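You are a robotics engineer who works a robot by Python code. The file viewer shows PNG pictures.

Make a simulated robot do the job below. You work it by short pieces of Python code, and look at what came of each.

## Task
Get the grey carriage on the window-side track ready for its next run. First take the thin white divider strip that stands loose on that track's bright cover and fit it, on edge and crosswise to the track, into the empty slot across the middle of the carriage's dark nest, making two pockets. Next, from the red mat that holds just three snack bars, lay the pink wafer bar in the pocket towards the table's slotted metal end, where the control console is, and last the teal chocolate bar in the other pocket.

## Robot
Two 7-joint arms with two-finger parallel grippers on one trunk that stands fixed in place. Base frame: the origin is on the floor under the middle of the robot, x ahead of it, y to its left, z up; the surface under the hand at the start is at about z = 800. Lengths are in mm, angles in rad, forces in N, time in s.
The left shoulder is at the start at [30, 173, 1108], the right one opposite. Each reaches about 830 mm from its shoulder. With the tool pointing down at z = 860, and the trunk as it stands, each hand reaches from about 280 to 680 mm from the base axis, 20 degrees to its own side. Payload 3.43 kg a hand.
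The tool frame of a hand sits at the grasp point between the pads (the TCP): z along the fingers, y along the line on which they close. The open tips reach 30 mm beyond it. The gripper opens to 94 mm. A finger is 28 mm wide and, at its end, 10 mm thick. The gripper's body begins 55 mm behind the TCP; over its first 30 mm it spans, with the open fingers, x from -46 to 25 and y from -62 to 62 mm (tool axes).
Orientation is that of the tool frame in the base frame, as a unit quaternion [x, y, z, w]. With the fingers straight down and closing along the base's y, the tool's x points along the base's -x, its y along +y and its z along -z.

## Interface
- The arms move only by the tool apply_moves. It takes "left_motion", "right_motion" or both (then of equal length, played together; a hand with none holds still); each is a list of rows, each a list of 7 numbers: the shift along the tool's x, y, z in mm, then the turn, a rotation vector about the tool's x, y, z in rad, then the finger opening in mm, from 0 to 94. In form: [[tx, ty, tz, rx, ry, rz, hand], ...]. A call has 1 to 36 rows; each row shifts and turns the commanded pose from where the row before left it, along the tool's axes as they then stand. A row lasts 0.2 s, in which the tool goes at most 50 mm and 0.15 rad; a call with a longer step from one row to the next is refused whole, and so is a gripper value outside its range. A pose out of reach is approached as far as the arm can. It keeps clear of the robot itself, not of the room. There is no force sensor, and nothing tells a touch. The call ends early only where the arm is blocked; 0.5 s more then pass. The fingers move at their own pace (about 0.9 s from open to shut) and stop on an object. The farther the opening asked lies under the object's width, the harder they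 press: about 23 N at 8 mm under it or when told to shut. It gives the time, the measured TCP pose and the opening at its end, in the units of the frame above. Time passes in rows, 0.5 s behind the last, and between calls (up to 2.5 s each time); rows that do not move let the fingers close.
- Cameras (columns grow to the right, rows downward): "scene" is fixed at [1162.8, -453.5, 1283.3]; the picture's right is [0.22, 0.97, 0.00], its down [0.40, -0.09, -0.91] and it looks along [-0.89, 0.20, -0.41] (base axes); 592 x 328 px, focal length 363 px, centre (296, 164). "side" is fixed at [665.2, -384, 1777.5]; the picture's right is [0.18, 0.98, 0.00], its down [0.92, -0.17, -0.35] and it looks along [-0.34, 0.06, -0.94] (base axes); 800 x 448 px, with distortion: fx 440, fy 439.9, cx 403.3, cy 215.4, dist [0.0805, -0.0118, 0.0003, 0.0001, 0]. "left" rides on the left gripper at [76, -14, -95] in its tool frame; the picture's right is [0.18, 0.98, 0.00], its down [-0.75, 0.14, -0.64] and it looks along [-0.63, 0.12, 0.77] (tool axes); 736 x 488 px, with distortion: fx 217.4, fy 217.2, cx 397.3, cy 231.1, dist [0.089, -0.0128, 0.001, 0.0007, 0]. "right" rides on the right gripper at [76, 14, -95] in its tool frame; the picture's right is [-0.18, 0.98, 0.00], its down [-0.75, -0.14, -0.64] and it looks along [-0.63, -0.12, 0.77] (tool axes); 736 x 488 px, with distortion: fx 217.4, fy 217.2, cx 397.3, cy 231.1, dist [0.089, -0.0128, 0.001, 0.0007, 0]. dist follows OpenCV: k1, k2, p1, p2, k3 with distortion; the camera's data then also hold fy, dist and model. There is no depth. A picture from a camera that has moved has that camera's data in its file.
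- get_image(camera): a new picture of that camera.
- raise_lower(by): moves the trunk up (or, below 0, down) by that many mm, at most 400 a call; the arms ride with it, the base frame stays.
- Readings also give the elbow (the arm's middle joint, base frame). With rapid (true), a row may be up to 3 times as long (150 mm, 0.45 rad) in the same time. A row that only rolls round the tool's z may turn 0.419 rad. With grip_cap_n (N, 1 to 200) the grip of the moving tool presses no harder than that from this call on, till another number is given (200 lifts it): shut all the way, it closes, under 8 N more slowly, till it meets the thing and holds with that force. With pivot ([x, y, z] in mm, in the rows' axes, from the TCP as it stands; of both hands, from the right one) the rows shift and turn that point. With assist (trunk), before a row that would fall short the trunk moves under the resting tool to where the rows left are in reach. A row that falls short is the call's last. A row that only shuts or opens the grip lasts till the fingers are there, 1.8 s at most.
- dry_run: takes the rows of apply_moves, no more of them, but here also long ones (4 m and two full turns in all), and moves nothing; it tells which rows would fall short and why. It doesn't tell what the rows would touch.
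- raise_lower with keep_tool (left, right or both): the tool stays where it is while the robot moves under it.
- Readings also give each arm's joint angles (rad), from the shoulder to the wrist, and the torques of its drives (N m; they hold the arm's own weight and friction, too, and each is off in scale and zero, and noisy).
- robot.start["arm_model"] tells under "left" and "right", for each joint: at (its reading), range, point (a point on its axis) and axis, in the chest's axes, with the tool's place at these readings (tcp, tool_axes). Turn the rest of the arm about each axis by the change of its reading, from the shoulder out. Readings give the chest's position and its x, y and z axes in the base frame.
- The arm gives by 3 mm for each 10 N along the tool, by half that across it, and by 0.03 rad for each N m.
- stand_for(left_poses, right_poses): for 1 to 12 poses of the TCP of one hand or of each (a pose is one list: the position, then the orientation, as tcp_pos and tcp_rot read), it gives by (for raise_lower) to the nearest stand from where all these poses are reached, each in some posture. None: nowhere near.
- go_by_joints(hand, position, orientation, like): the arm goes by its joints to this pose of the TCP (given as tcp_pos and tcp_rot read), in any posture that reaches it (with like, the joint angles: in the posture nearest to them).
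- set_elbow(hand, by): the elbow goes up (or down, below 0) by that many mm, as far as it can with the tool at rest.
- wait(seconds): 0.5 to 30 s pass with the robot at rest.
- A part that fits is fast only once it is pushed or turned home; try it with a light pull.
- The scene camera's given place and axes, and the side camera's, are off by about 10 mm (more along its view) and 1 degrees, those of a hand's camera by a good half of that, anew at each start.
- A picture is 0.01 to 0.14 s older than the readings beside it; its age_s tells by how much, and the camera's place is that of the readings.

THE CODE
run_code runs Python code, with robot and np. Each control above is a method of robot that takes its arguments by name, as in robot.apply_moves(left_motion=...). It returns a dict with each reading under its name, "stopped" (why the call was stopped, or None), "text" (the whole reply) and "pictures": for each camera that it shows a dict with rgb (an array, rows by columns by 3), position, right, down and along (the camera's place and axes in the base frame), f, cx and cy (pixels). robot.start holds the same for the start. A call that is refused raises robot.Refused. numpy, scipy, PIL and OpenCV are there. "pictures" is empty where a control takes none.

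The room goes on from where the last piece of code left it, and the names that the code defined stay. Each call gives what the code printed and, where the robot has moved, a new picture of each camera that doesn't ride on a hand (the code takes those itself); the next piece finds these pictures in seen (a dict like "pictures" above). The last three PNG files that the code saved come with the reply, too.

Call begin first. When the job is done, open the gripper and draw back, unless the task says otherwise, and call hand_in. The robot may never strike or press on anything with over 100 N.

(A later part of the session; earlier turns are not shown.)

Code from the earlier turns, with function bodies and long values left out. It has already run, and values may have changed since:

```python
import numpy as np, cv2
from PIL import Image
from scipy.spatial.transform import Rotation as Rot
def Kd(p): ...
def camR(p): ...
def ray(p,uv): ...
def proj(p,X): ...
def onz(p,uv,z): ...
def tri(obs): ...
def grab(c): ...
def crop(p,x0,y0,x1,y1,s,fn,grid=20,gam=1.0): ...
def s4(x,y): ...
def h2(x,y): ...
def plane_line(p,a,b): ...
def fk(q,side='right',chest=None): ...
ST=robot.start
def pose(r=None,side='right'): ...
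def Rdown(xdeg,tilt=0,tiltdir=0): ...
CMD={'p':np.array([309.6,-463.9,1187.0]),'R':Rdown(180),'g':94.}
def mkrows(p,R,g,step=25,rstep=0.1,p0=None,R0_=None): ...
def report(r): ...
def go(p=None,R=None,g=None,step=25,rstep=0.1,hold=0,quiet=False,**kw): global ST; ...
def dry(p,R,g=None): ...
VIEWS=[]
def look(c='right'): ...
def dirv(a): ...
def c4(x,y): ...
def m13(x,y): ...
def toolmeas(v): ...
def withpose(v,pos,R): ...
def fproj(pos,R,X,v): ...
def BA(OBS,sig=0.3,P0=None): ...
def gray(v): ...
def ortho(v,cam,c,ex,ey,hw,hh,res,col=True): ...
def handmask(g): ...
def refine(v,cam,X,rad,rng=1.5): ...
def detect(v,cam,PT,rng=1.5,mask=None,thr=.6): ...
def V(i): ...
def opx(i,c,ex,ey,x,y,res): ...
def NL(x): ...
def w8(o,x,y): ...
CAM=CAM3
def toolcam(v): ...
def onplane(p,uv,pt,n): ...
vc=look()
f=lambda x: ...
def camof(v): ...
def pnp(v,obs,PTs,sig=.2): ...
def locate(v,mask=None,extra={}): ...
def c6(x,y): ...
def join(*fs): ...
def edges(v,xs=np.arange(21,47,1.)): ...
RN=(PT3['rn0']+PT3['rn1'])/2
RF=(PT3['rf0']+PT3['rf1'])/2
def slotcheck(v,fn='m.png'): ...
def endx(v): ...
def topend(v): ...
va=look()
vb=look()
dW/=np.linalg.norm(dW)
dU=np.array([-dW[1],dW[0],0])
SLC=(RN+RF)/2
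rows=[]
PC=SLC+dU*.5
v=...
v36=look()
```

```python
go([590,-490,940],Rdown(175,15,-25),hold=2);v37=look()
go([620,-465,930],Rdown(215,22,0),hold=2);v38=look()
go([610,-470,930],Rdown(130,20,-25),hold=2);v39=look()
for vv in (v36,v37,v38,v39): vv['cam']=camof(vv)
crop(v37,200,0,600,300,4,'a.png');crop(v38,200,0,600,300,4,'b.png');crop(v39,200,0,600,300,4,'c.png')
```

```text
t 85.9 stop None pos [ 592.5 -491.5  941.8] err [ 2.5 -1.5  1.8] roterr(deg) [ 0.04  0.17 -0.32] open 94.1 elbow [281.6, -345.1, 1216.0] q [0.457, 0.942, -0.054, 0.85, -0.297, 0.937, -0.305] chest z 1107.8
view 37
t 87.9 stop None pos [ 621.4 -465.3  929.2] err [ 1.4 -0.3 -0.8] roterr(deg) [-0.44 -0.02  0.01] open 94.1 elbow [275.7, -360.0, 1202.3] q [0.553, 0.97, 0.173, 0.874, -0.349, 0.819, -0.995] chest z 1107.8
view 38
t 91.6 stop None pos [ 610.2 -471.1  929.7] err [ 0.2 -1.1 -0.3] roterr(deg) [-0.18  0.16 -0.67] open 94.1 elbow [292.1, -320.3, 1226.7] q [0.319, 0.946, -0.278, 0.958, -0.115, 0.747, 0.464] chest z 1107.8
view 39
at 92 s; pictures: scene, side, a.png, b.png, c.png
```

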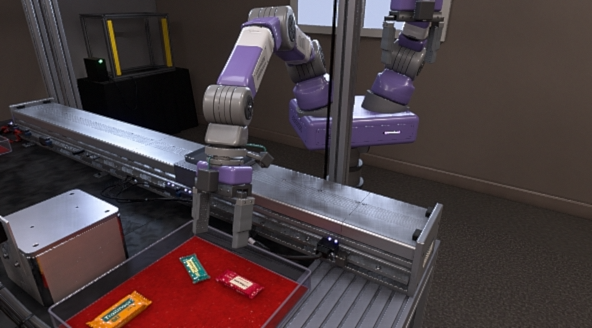

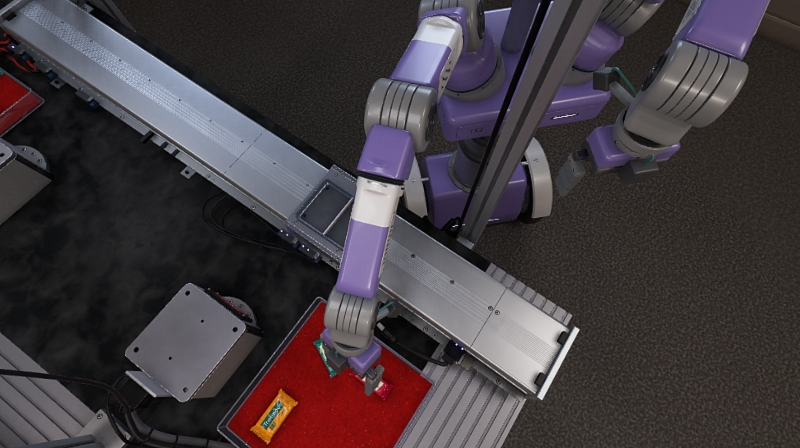

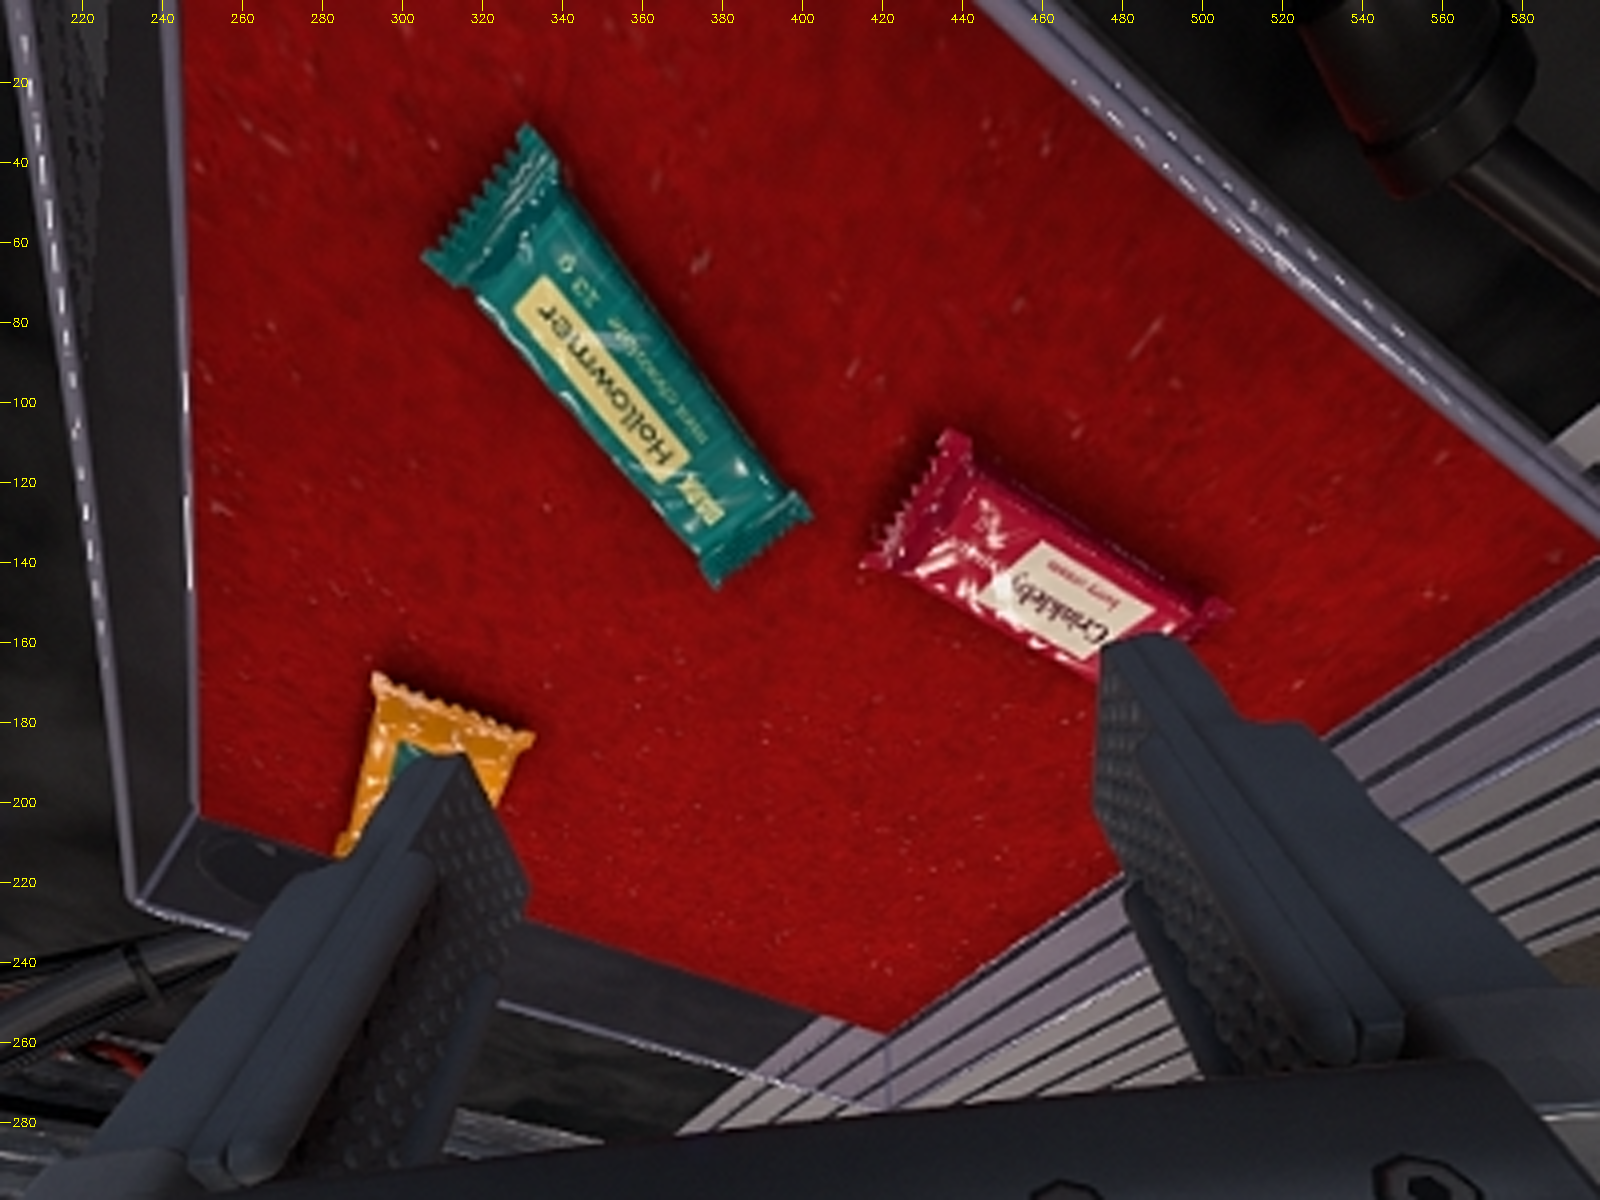

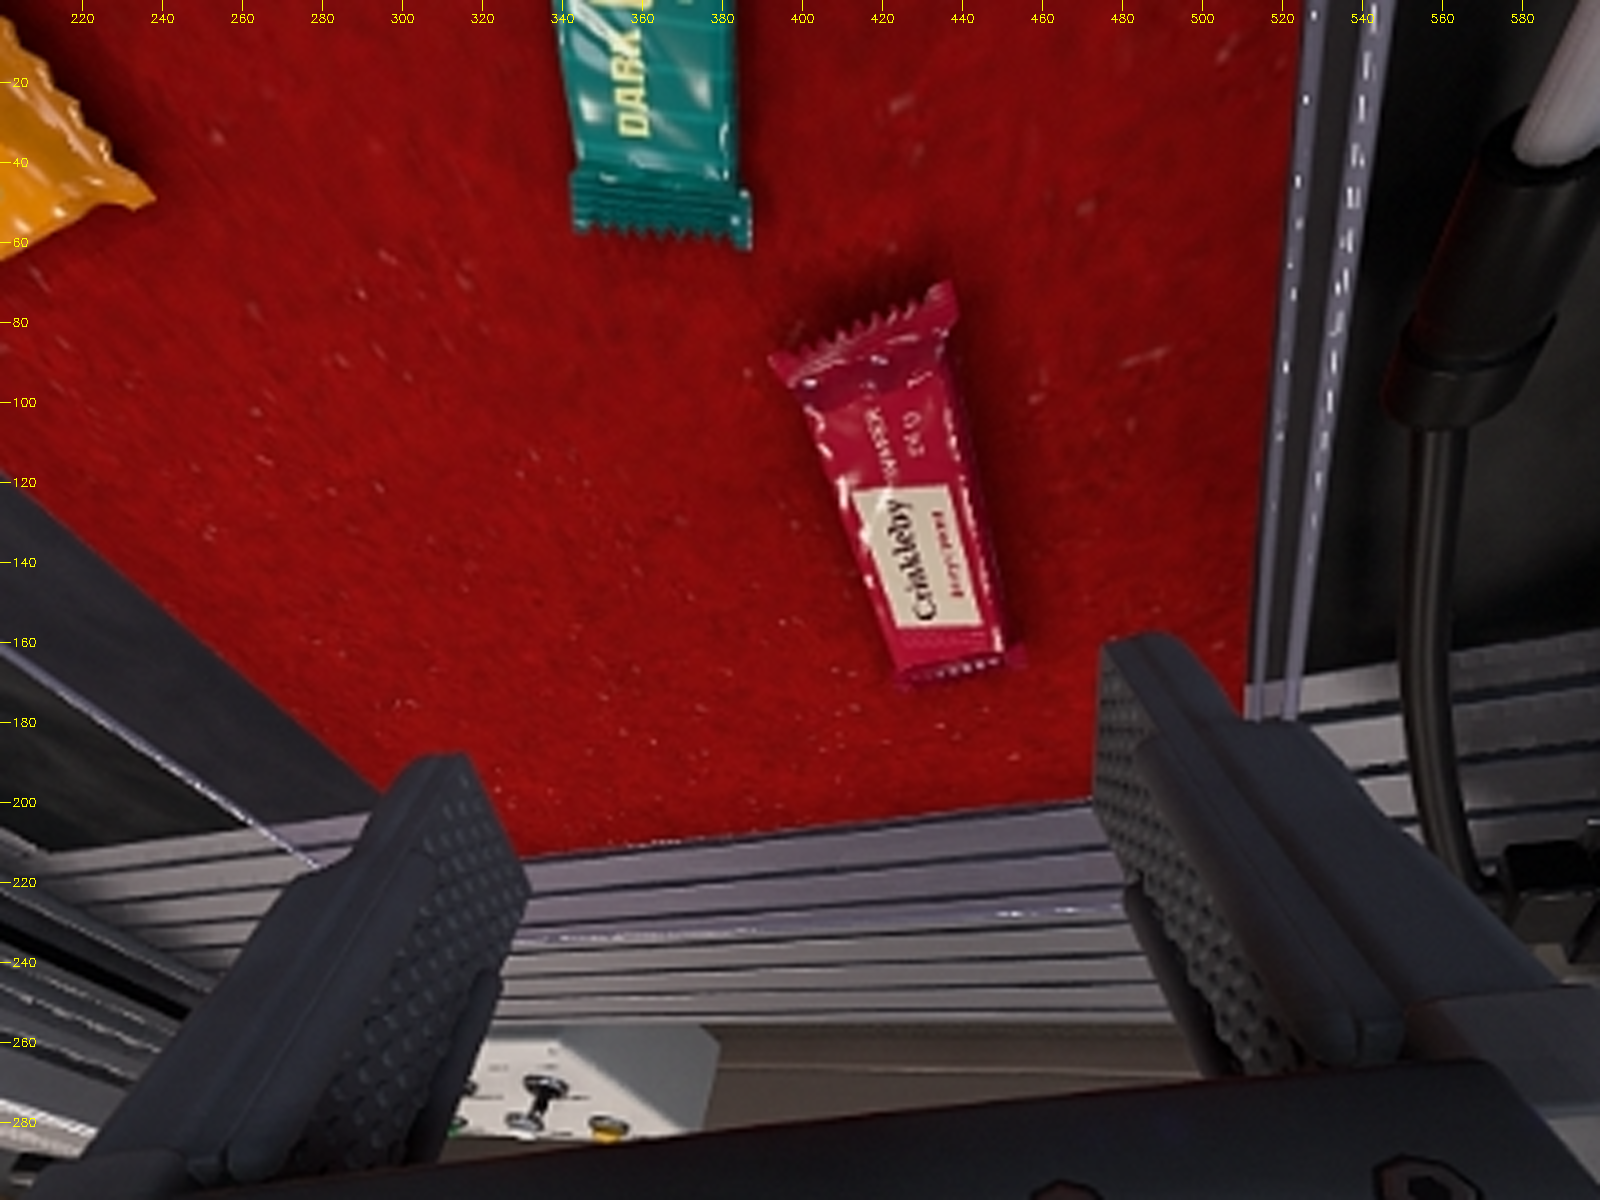

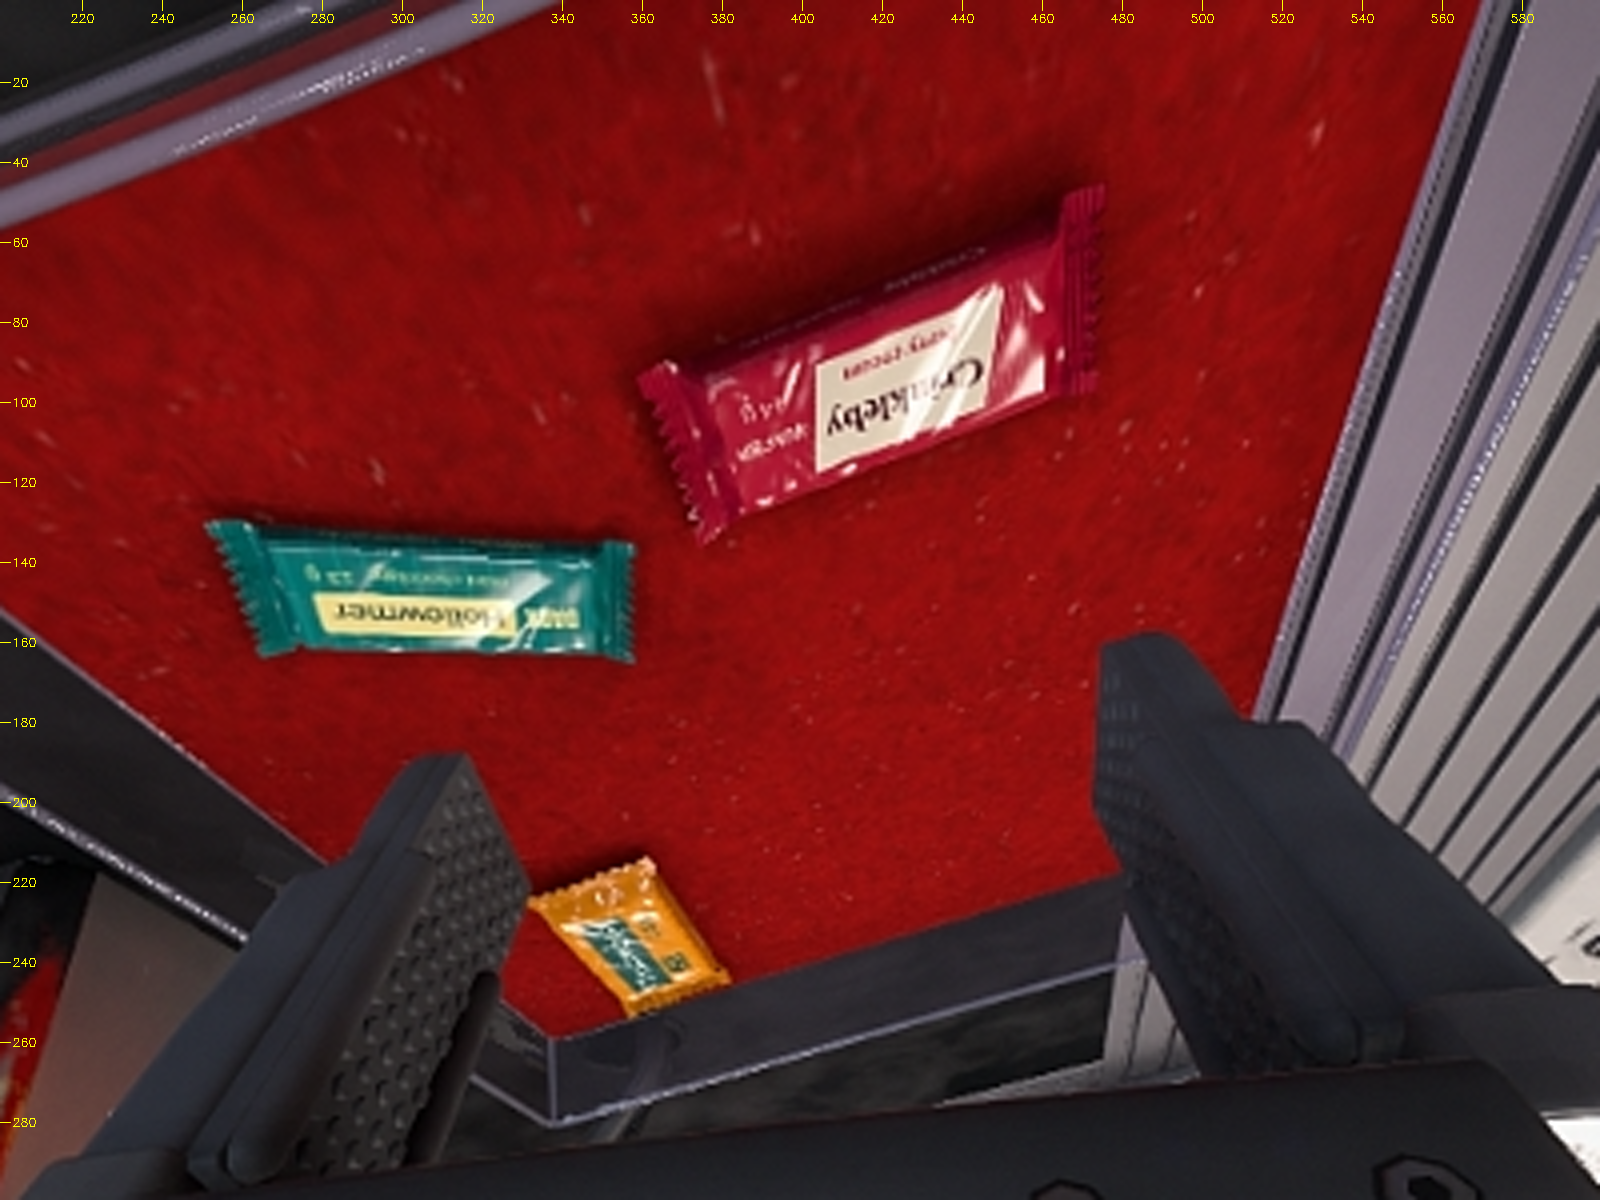

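```python
def WV(v): return withpose(v,*v['cam'])
a,b,c,d0=WV(v37),WV(v38),WV(v39),WV(v36)
def c4b(x,y): x,y=c4(x,y);return (x,y+60)
T={
'pk_nearL':[(a,c4(861,567)),(b,c4(768,356)),(c,c4(703,546))],
'pk_nearR':[(a,c4(944,430)),(b,c4(950,280)),(c,c4(638,374))],
'pk_farR':[(a,c4(1236,610)),(b,c4(1027,666)),(c,c4(1106,184))],
'pk_farL':[(b,c4(893,690)),(c,c4(1097,392))],
'pk_lab1':[(a,c4(1041,541)),(b,c4(947,486)),(c,c4(816,364))],
'pk_lab2':[(a,c4(979,605)),(b,c4(853,489)),(c,c4(817,472))],
'pk_lab3':[(a,c4(1154,607)),(b,c4(981,626))],
'pk_lab4':[(b,c4(898,629)),(c,c4(1044,388))],
'tl_nearL':[(a,c4(422,257)),(c,c4(261,657)),(d0,c4b(610,427))],
'tl_nearR':[(a,c4(526,123)),(c,c4(205,523)),(d0,c4b(670,367))],
'tl_farL':[(a,c4(717,589)),(b,c4(575,233)),(c,c4(634,662))],
'tl_farR':[(a,c4(814,518)),(b,c4(751,250)),(c,c4(634,544))],
'tl_lab1':[(a,c4(543,274)),(c,c4(312,592))],
'tl_lab2':[(a,c4(512,307)),(c,c4(324,632))],
'tl_lab3':[(a,c4(690,460)),(c,c4(514,602))],
'speck1':[(a,c4(853,367)),(b,c4(902,101)),(c,c4(585,213))],
'speck2':[(a,c4(1078,432)),(b,c4(1036,397)),(c,c4(755,236))],
'matcorner':[(a,c4(198,815)),(c,c4(552,1038))],
'wallcorner':[(a,c4(136,902)),(c,c4(553,1124))],
}
Q={}
for k,o in T.items():
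    X,e=tri(o);Q[k]=X;print(k,X,e)
wz=Q['wallcorner'][2]
print('wall',onz(d0,c4b(505,110),wz),onz(d0,c4b(1432,558),wz),onz(d0,c4b(1000,355),wz),onz(b,c4(1294,718),wz),onz(b,c4(1380,10),wz))
for n in('pk','tl'):
    P=[Q[n+s] for s in('_nearL','_nearR','_farL','_farR')];ax=(P[2]+P[3]-P[0]-P[1])/2
    print(n,np.mean(P,0),'len',np.linalg.norm(ax[:2]),'yaw',np.degrees(np.arctan2(ax[1],ax[0])),'w',np.linalg.norm(P[0]-P[1]),np.linalg.norm(P[2]-P[3]))
```

```text
pk_nearL [ 623.31 -488.11  819.26] [0.63 0.45 0.26]
pk_nearR [ 599.46 -464.48  815.86] [0.76 0.02 0.74]
pk_farR [ 660.25 -403.04  817.32] [0.79 0.54 0.29]
pk_farL [ 686.54 -427.37  815.15] [0.06 0.06]
pk_lab1 [ 627.22 -446.7   820.57] [0.34 0.27 0.58]
pk_lab2 [ 637.21 -462.67  822.34] [1.86 1.34 0.65]
pk_lab3 [ 652.93 -421.45  820.07] [0.3 0.3]
pk_lab4 [ 679.07 -432.9   805.25] [2.42 2.42]
tl_nearL [ 546.09 -554.26  816.46] [0.17 0.06 0.12]
tl_nearR [ 535.38 -526.84  814.57] [0.31 0.55 0.71]
tl_farL [ 622.46 -524.95  816.2 ] [0.44 0.73 0.71]
tl_farR [ 611.49 -496.65  814.53] [0.55 0.4  0.74]
tl_lab1 [ 553.69 -533.71  815.96] [0.37 0.37]
tl_lab2 [ 556.72 -541.92  817.2 ] [0.11 0.11]
tl_lab3 [ 591.14 -519.08  816.84] [0.34 0.34]
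speck1 [ 605.19 -478.03  743.95] [12.16  2.65 14.08]
speck2 [ 611.44 -437.74  809.  ] [0.62 0.44 0.3 ]
matcorner [ 668.85 -735.42  807.97] [0.61 0.61]
wallcorner [ 668.59 -738.69  846.38] [0.11 0.11]
wall [ 460.89 -528.97  846.38] [ 669.52 -320.25  846.38] [ 556.1  -432.16  846.38] [ 622.17 -365.31  846.38] [ 546.53 -441.83  846.38]
pk [ 642.39 -445.75  816.9 ] len 87.0464422371101 yaw 44.570235104642784 w 33.74735069955158 35.88320841980023
tl [ 578.85 -525.67  815.44] len 81.83815098592814 yaw 21.320402846673517 w 29.493264548334377 30.399669250633593
at 92 s; pictures: none, as the robot has not moved
```

```python
tc=toolcam(vc)
for uv in [(372,200),(413.6,196),(362,207),(419.6,198),(347.5,270),(428,262),(376,180),(409.5,176)]: print(onplane(tc,uv,[13.8,0,0],np.array([1,0,0])))
def grasp_pose(C,heading,tau,beta,zlow,g=32):
    R=Rdown(heading+180,tau,beta)
    p=np.array([C[0],C[1],0.])-R@np.array([6,0,25.])
    low=min((R@np.array([x,y,29.5]))[2] for x in(-13,14) for y in(-g/2-5,g/2+5))
    p[2]=zlow-low
    return p,R
PK=np.array([642.4,-445.8]);TL=np.array([578.9,-525.7])
for nm,args in dict(pk=(PK,29.6,24,22,810.5),tl=(TL,21.3,20,19,810.2)).items():
    p,R=grasp_pose(*args);wr=p-205*R[:,2];print(nm,p,'wrist',wr,np.linalg.norm(wr-[29.7,-172.8,1108]),np.linalg.norm(wr-[29.7,-172.8,1068]),'roll',np.degrees(np.arcsin(R[2,1])))
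    dry(p,R)
ims=[]
for vv,cam in [(VIEWS[8],CAM[8]),(VIEWS[6],CAM[6])]:
    print((cam[0]-SLC)@dU,(cam[0]-SLC)@dW,cam[0][2])
    c=SLC.copy();c[2]=931.2
    im=ortho(vv,cam,c,dU,dW,85,22,.11);im=np.clip((im.astype(float)-20)*2,0,255).astype(np.uint8)
    for k in range(-80,81,5):
        x=int((k+85)/.11);cv2.line(im,(x,0),(x,15),(255,255,0),1);cv2.putText(im,str(k),(x-10,30),0,.4,(255,255,0),1)
    ims.append(im)
Image.fromarray(np.vstack(ims)).save('m.png')
```

```text
[ 13.8 -10.    3.8]
[13.8  11.6   1.28]
[ 13.8  -14.68  -1.42]
[13.8  14.4  -1.43]
[ 13.8  -14.69 -41.85]
[ 13.8   14.17 -42.71]
[13.8  -9.6  25.76]
[13.8  10.4  23.56]
pk [ 637.71 -446.84  844.22] wrist [ 560.4  -478.07 1031.5 ] 617.0002376655449 613.3264404065936 roll -3.083630099100964
every row is in reach
tl [ 576.06 -526.42  842.99] wrist [ 509.77 -549.25 1035.63] 614.3433539076544 610.9240570649619 roll -0.7864597723913133
every row is in reach
52.34671437340787 13.12857391184428 1078.5522831328715
-59.4842662338856 -18.213542433783932 1079.2994057763726
at 92 s; pictures: scene, side, m.png
```

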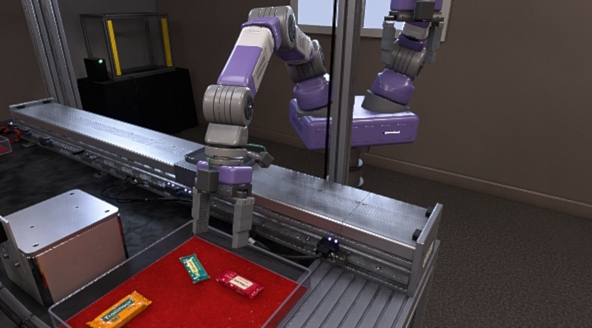

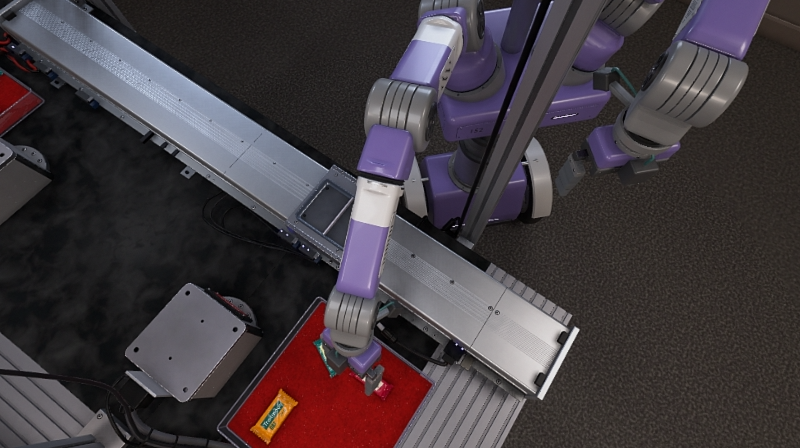

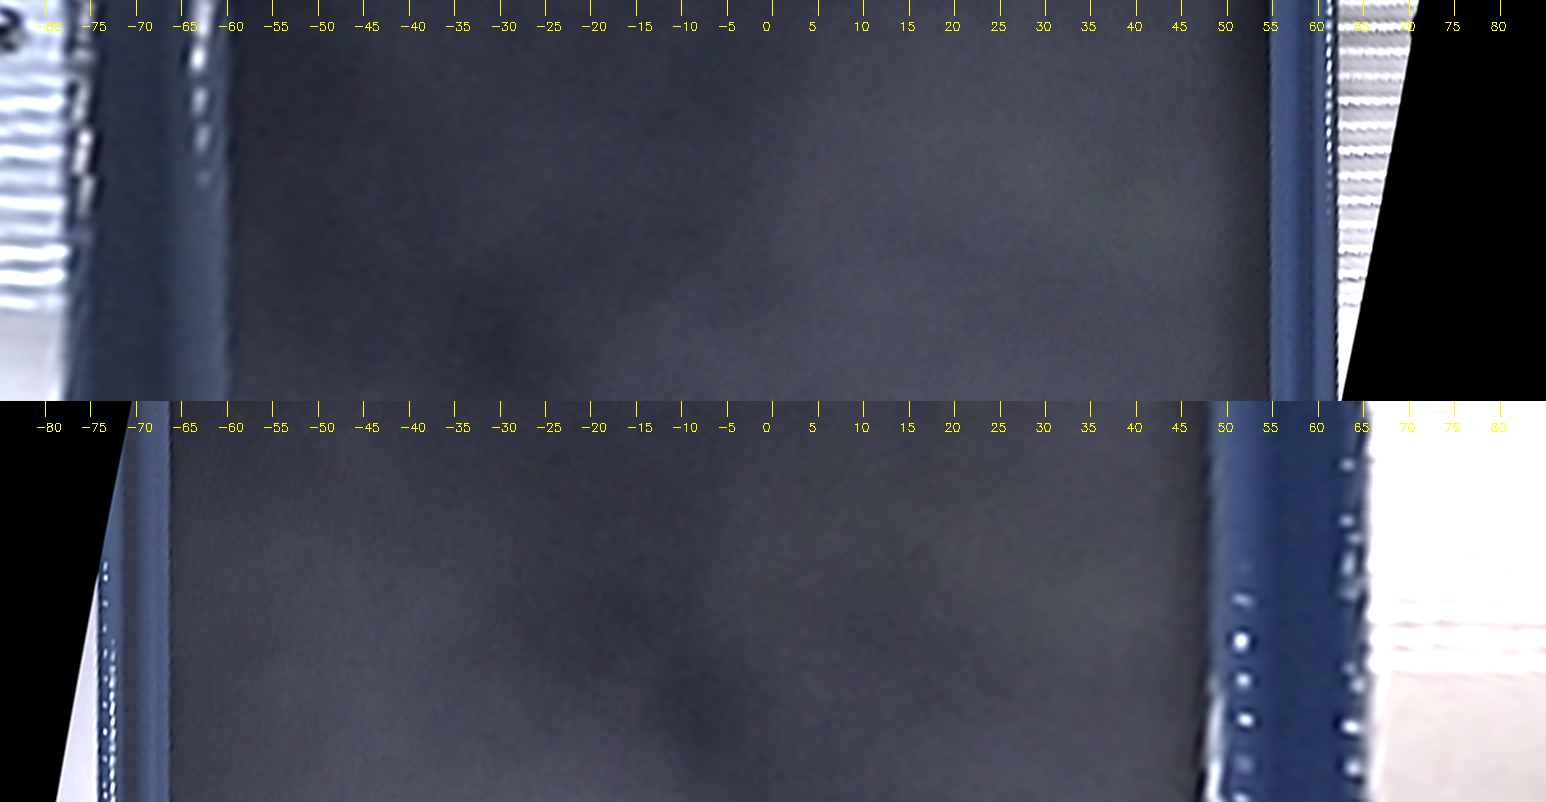

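```python
pg,Rg=grasp_pose(PK,29.6,24,22,810.5)
go(pg-Rg[:,2]*80,Rg,g=64,quiet=True)
go(pg-Rg[:,2]*40,Rg,step=10,hold=3);v=look();v['cam']=camof(v)
def overlay(v,pts,box,s,fn,gam=1.):
    crop(v,*box,s,fn,gam=gam);im=np.array(Image.open(fn))
    for X,col in pts:
        uv=fproj(*v['cam'],np.array(X,float),v)
        for u in uv: cv2.circle(im,(int((u[0]-box[0]+.5)*s),int((u[1]-box[1]+.5)*s)),3,col,-1)
    Image.fromarray(im).save(fn)
def tips(p,R,g): return [p+R@np.array([x,y,29.5]) for x in(-13,14) for y in(-g/2,g/2)]
overlay(v,[([Q[k] for k in Q if k[:2]=='pk' and k!='pk_lab4'],(0,255,0)),(tips(pg,Rg,64),(0,255,255))],(220,20,560,290),4.5,'a.png')
```

```text
t 96.5 stop None pos [ 622.7 -454.1  880.4] err [ 0.07 -1.17 -0.37] roterr(deg) [-0.2   0.12 -0.39] open 64.1 elbow [282.6, -368.0, 1152.1] q [0.625, 1.117, 0.26, 0.731, -0.234, 0.885, -1.026] chest z 1107.8
view 40
at 97 s; pictures: scene, side, a.png
```

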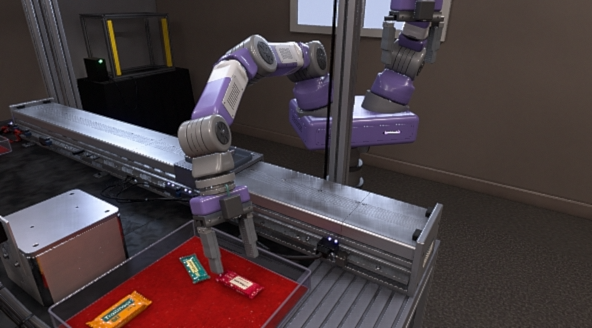

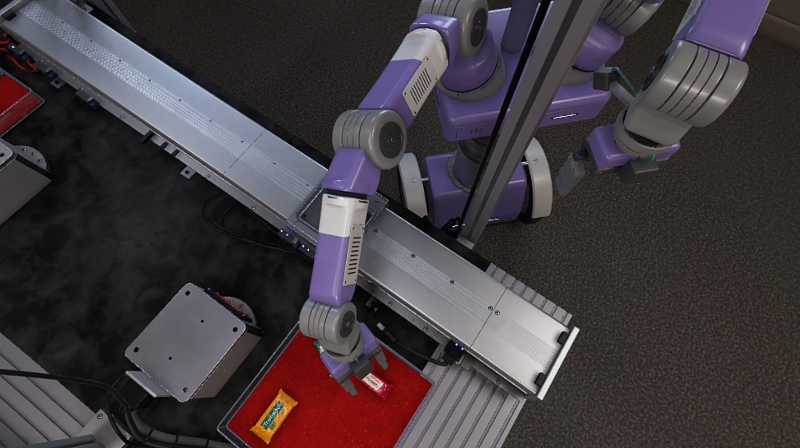

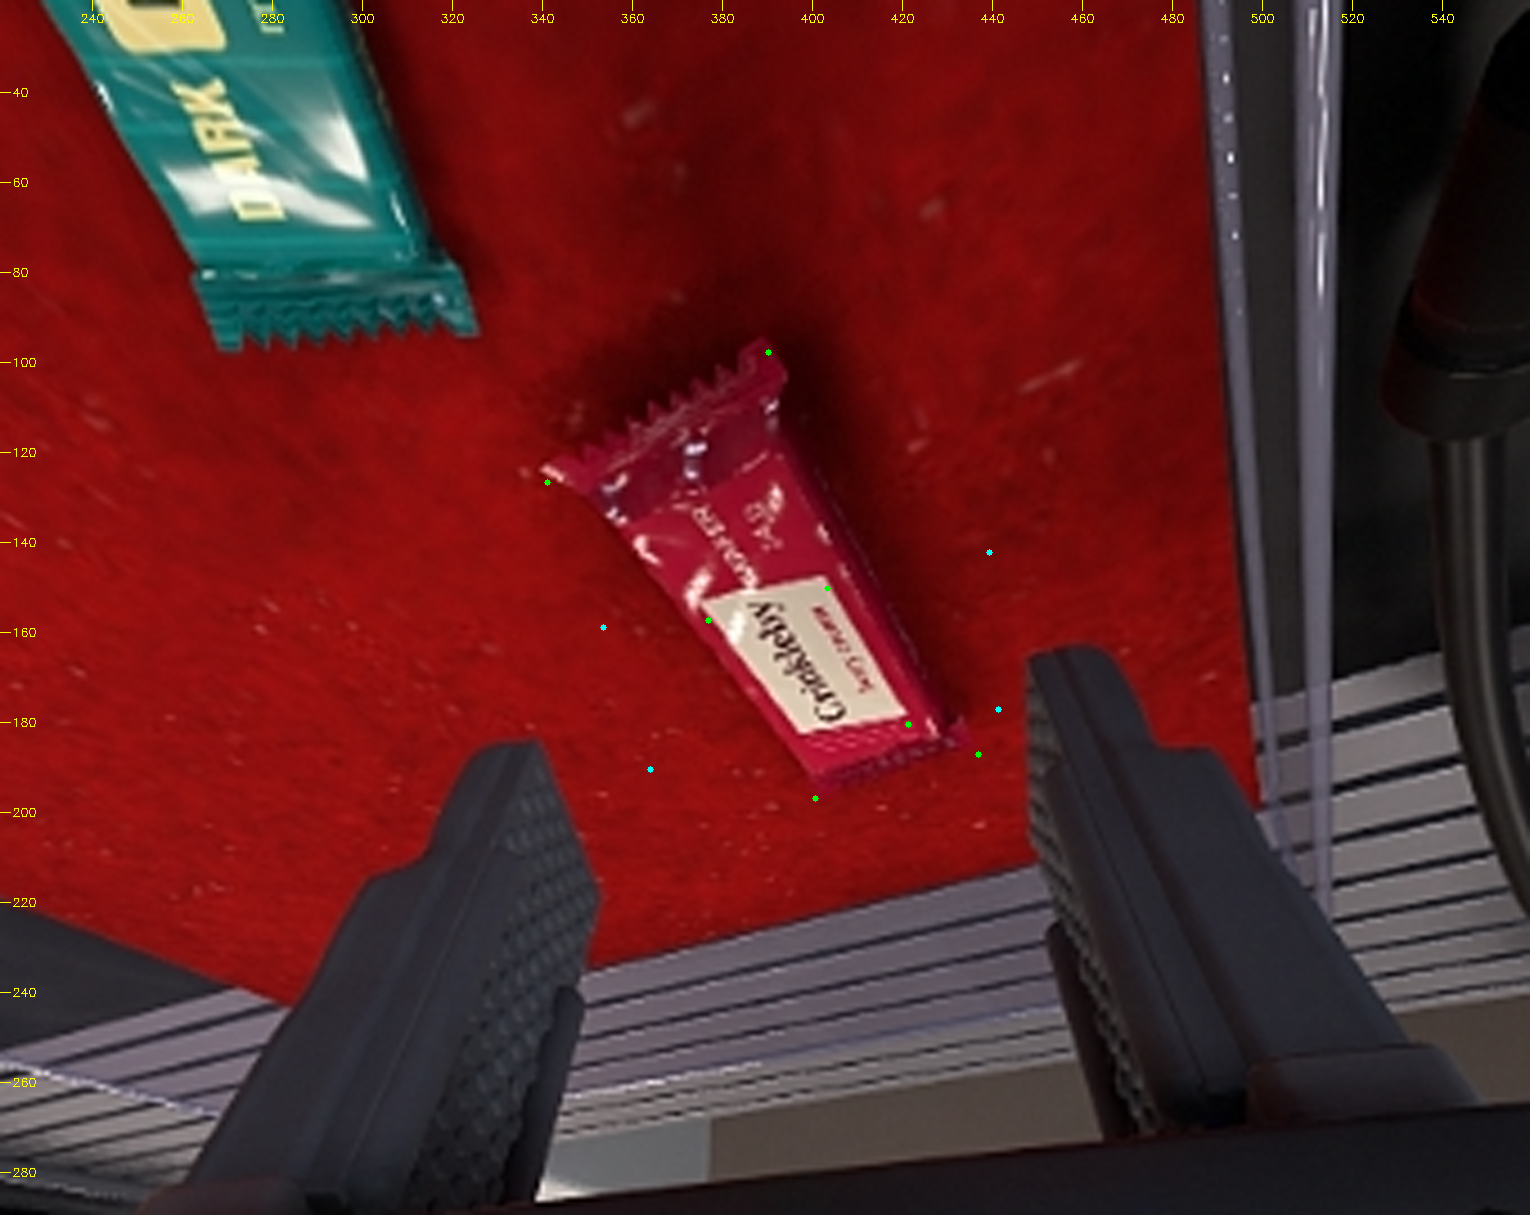

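```python
v40=v
from scipy.ndimage import gaussian_filter
def patch(vv,c,z,hw=22,res=.5):
    im=ortho(vv,vv['cam'],[c[0],c[1],z],np.array([1.,0,0]),np.array([0,1.,0]),hw,hw,res,col=False)
    im=gaussian_filter(im,1.2)-gaussian_filter(im,6);return (im/im.std()).astype(np.float32)
vs=[v36,v37,v38,v39,v40]
for c in [(600,-435),(665,-495),(690,-470)]:
    ref=patch(v38,c,809,14);obs=[(WV(v38),fproj(*v38['cam'],np.array([*c,809.]),v38)[0])];txt=[]
    for vv in vs:
        if vv is v38: continue
        r=cv2.matchTemplate(patch(vv,c,809,20),ref,cv2.TM_CCOEFF_NORMED);j,i=np.unravel_index(r.argmax(),r.shape);d=(np.array([i,j])-12)*.5
        txt.append((round(float(r.max()),2),d.tolist()))
        if r.max()>.45: obs.append((WV(vv),fproj(*vv['cam'],np.array([c[0]+d[0],c[1]+d[1],809.]),vv)[0]))
    print(c,txt,tri(obs) if len(obs)>1 else None)
def c45(x,y): return (220+(x+.5)/4.5-.5,20+(y+.5)/4.5-.5)
e=WV(v40)
for k,uv in dict(pk_nearL=(538,467),pk_nearR=(763,338),pk_lab1=(826,576),pk_lab2=(698,600),pk_lab3=(908,714),tl_farL=(219,351),tl_farR=(480,335),speck2=(916,445)).items(): print(k,*tri(T[k]+[(e,c45(*uv))]))
for vv in vs: print(toolmeas(vv)[0]-vv['cp'],np.degrees(Rot.from_matrix(toolmeas(vv)[1]@vv['cR'].T).as_rotvec()))
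```

```text
(600, -435) [(0.86, [0.0, 0.0]), (0.94, [0.5, 0.5]), (0.83, [-0.5, 0.5]), (0.93, [-1.5, -1.5])] (array([ 600.58, -434.8 ,  807.07]), array([0.43, 0.38, 0.92, 0.58, 1.08]))
(665, -495) [(0.85, [-0.5, 0.0]), (0.9, [0.0, 0.5]), (0.92, [-0.5, 0.5]), (0.91, [-2.5, -0.5])] (array([ 666.04, -495.28,  806.87]), array([0.54, 0.04, 0.7 , 0.43, 0.91]))
(690, -470) [(0.77, [0.0, -0.5]), (0.87, [0.5, 0.5]), (0.92, [-0.5, 0.5]), (0.87, [-3.0, -1.0])] (array([ 691.83, -470.21,  806.47]), array([0.61, 0.48, 0.97, 0.52, 1.03]))
pk_nearL [ 624.06 -488.75  817.3 ] [1.19 0.36 0.38 1.12]
pk_nearR [ 599.79 -464.75  814.41] [1.02 0.55 0.59 0.84]
pk_lab1 [ 627.74 -446.72  819.01] [0.76 0.62 0.47 0.95]
pk_lab2 [ 638.67 -463.2   819.2 ] [2.68 0.49 0.84 1.62]
pk_lab3 [ 655.93 -420.08  815.7 ] [0.53 0.67 0.55]
tl_farL [ 622.99 -525.8   814.73] [0.96 0.79 0.65 1.07]
tl_farR [ 611.93 -497.19  812.85] [1.04 0.56 0.61 1.03]
speck2 [ 612.08 -437.83  806.86] [1.16 0.32 0.49 1.05]
[ 1.05 -0.93 -0.07] [-0.03  0.06 -0.23]
[ 1.71 -1.06  0.99] [ 0.04  0.16 -0.2 ]
[ 1.68 -0.24 -0.93] [-0.42 -0.02  0.  ]
[ 0.33 -1.32 -1.36] [-0.24  0.12 -0.65]
[ 0.34 -1.36 -1.26] [-0.14  0.07 -0.41]
at 97 s; pictures: none, as the robot has not moved
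```

```python
print(ST['right_joint torques'])
pg,Rg=grasp_pose(PK+[.7,0],29.6,24,22,810.3)
go(pg-Rg[:,2]*10,Rg,g=60,step=8,quiet=True);go(pg,step=2.5,hold=3);v=look();v['cam']=camof(v);print(ST['right_joint torques'],toolmeas(v)[0]-pg)
overlay(v,[([Q[k] for k in Q if k[:2]=='pk' and k!='pk_lab4'],(0,255,0))],(260,40,520,290),5.5,'a.png')
```

```text
[-6.56, -18.36, 2.87, -5.69, 0.38, -0.23, -0.03]
t 99.4 stop None pos [ 638.7 -449.4  844.7] err [ 0.29 -2.56  0.68] roterr(deg) [-0.17  0.12 -0.5 ] open 60.1 elbow [301.9, -353.5, 1104.6] q [0.592, 1.29, 0.258, 0.492, -0.234, 0.949, -1.054] chest z 1107.8
view 41
[-7.11, -18.54, 2.2, -6.04, 0.38, -0.14, -0.05] [ 0.14 -1.81 -0.29]
at 99 s; pictures: scene, side, a.png
```

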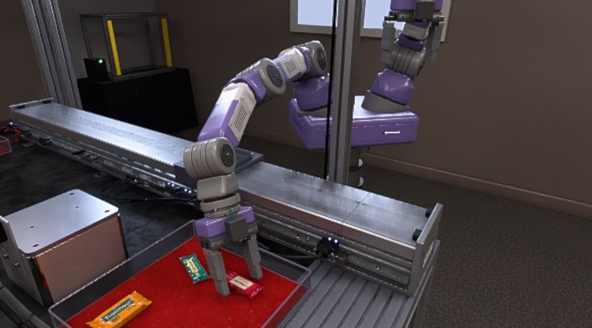

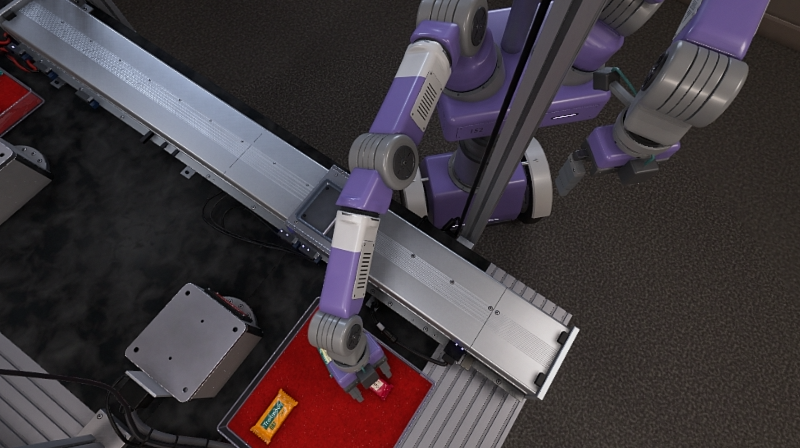

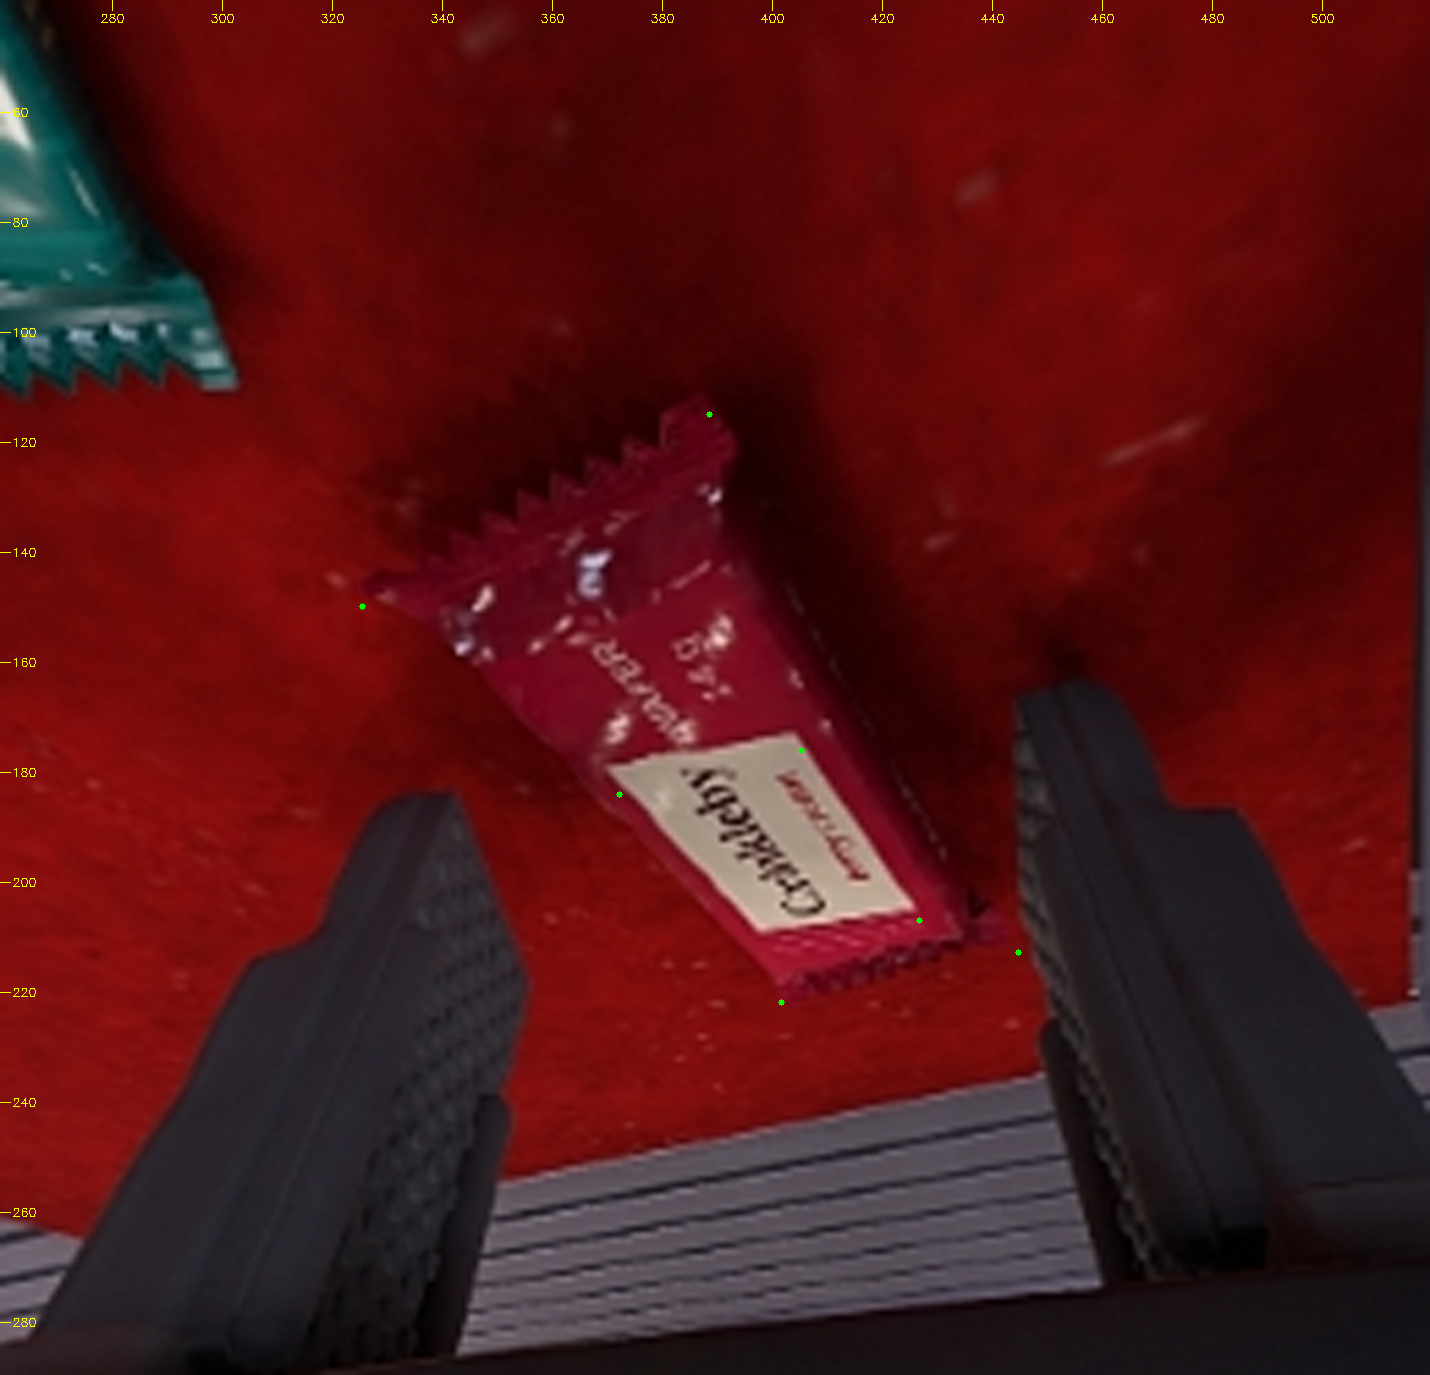

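```python
go(CMD['p']+[-.3,1.0,-1.2],g=50,step=1,hold=2);print(ST['right_joint torques'])
go(g=0,hold=6,grip_cap_n=10);v=look();v['cam']=camof(v);vpg=v;print(ST['right_joint torques'],toolmeas(v)[0])
crop(v,280,60,500,280,6,'a.png',gam=.7)
```

```text
t 100.8 stop None pos [ 639.5 -448.5  841.8] err [ 1.39 -2.66 -1.02] roterr(deg) [-0.17  0.12 -0.5 ] open 50.1 elbow [299.4, -352.2, 1098.6] q [0.593, 1.295, 0.258, 0.487, -0.234, 0.949, -1.056] chest z 1107.8
[-7.16, -18.12, 2.1, -5.92, 0.39, -0.17, -0.05]
t 103.6 stop None pos [ 639.4 -448.4  841.8] err [ 1.29 -2.56 -1.02] roterr(deg) [-0.17  0.12 -0.5 ] open 28.3 elbow [299.4, -352.2, 1098.6] q [0.593, 1.295, 0.258, 0.489, -0.234, 0.948, -1.056] chest z 1107.8
view 42
[-7.09, -18.15, 2.2, -5.99, 0.41, -0.18, -0.06] [ 638.34 -448.41  841.07]
at 104 s; pictures: scene, side, a.png
```

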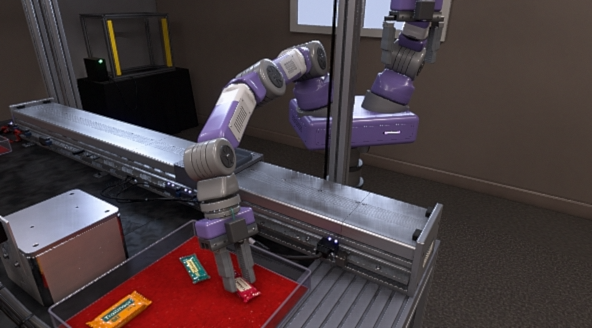

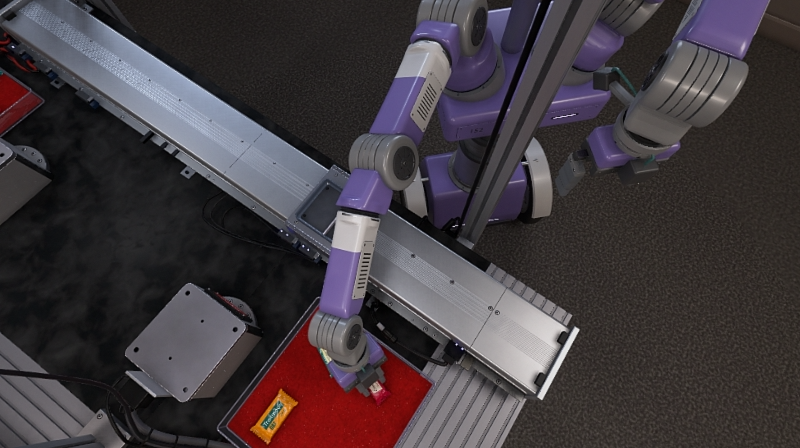

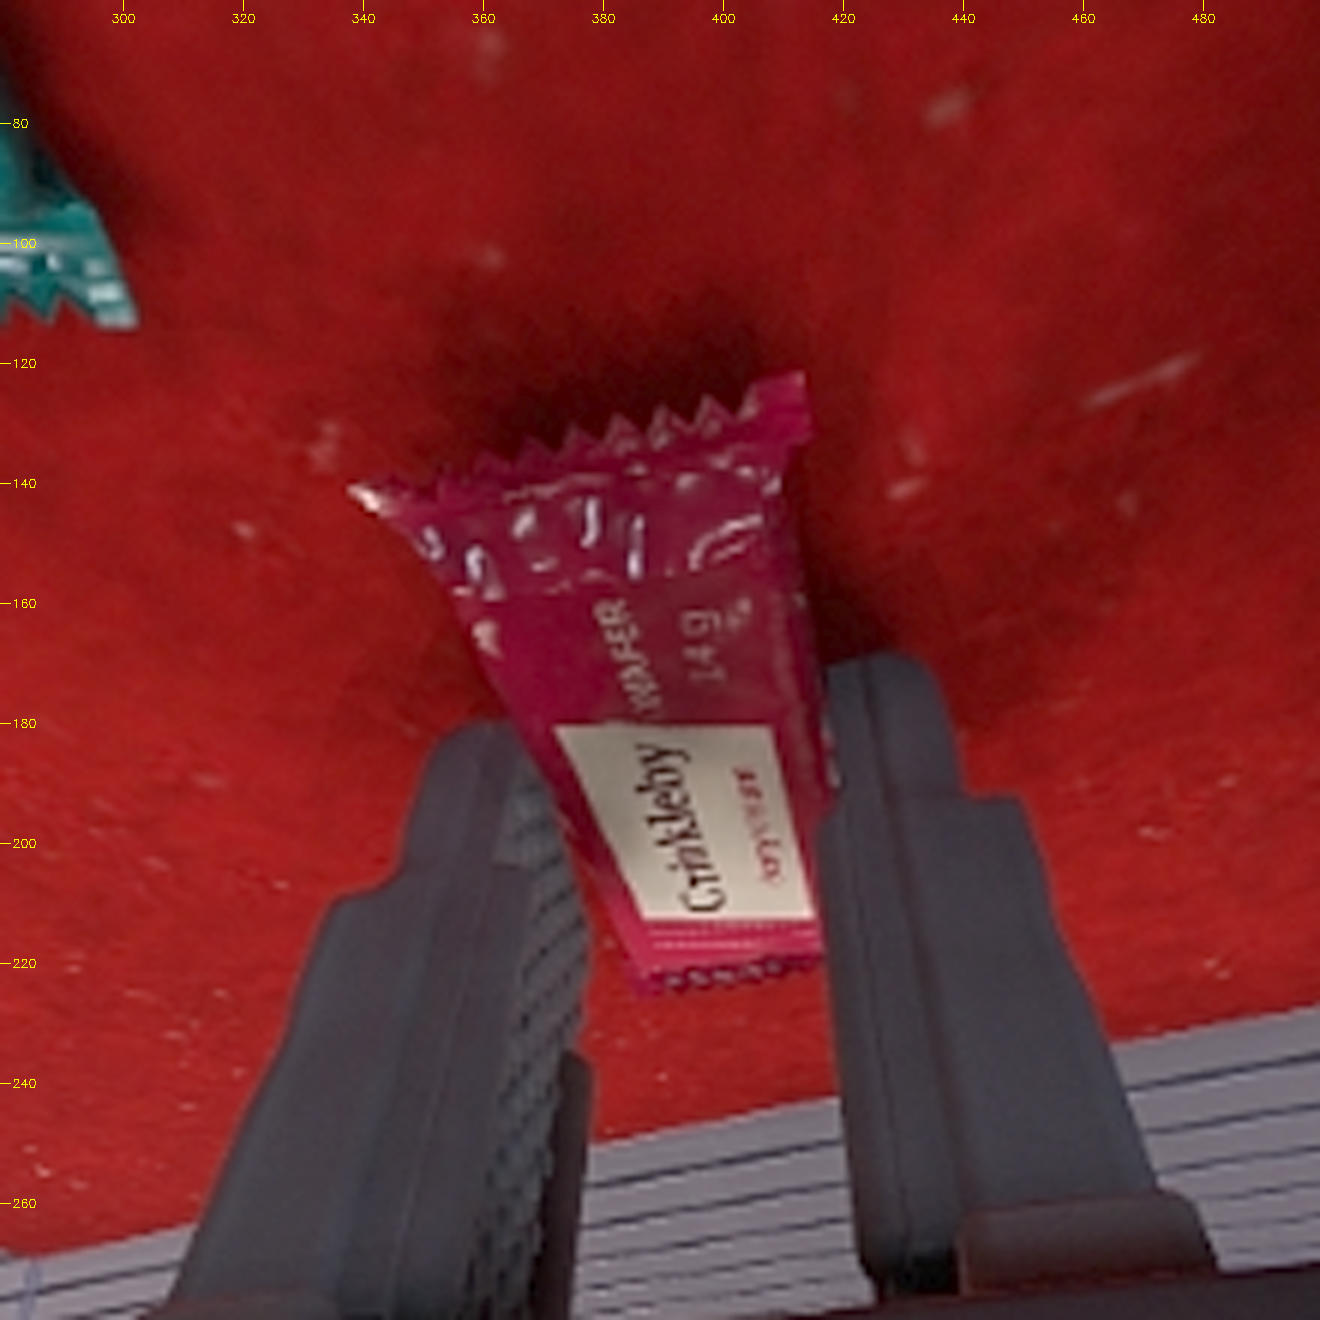

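```python
go(CMD['p']+[-2,0,20],step=4,quiet=True)
go(CMD['p']+[-30,5,70],step=12,hold=2);v=look();v['cam']=camof(v)
crop(vpg,300,90,470,260,4.5,'a.png',gam=.7);crop(v,300,90,470,260,4.5,'b.png',gam=.7);join('a.png','b.png')
```

```text
t 107.1 stop None pos [ 607.1 -441.9  932.2] err [ 0.99 -1.06 -0.62] roterr(deg) [-0.09  0.26 -0.47] open 28.3 elbow [261.3, -379.3, 1208.4] q [0.644, 0.934, 0.309, 0.958, -0.284, 0.857, -0.946] chest z 1109.0
view 43
at 107 s; pictures: scene, side, m.png
```

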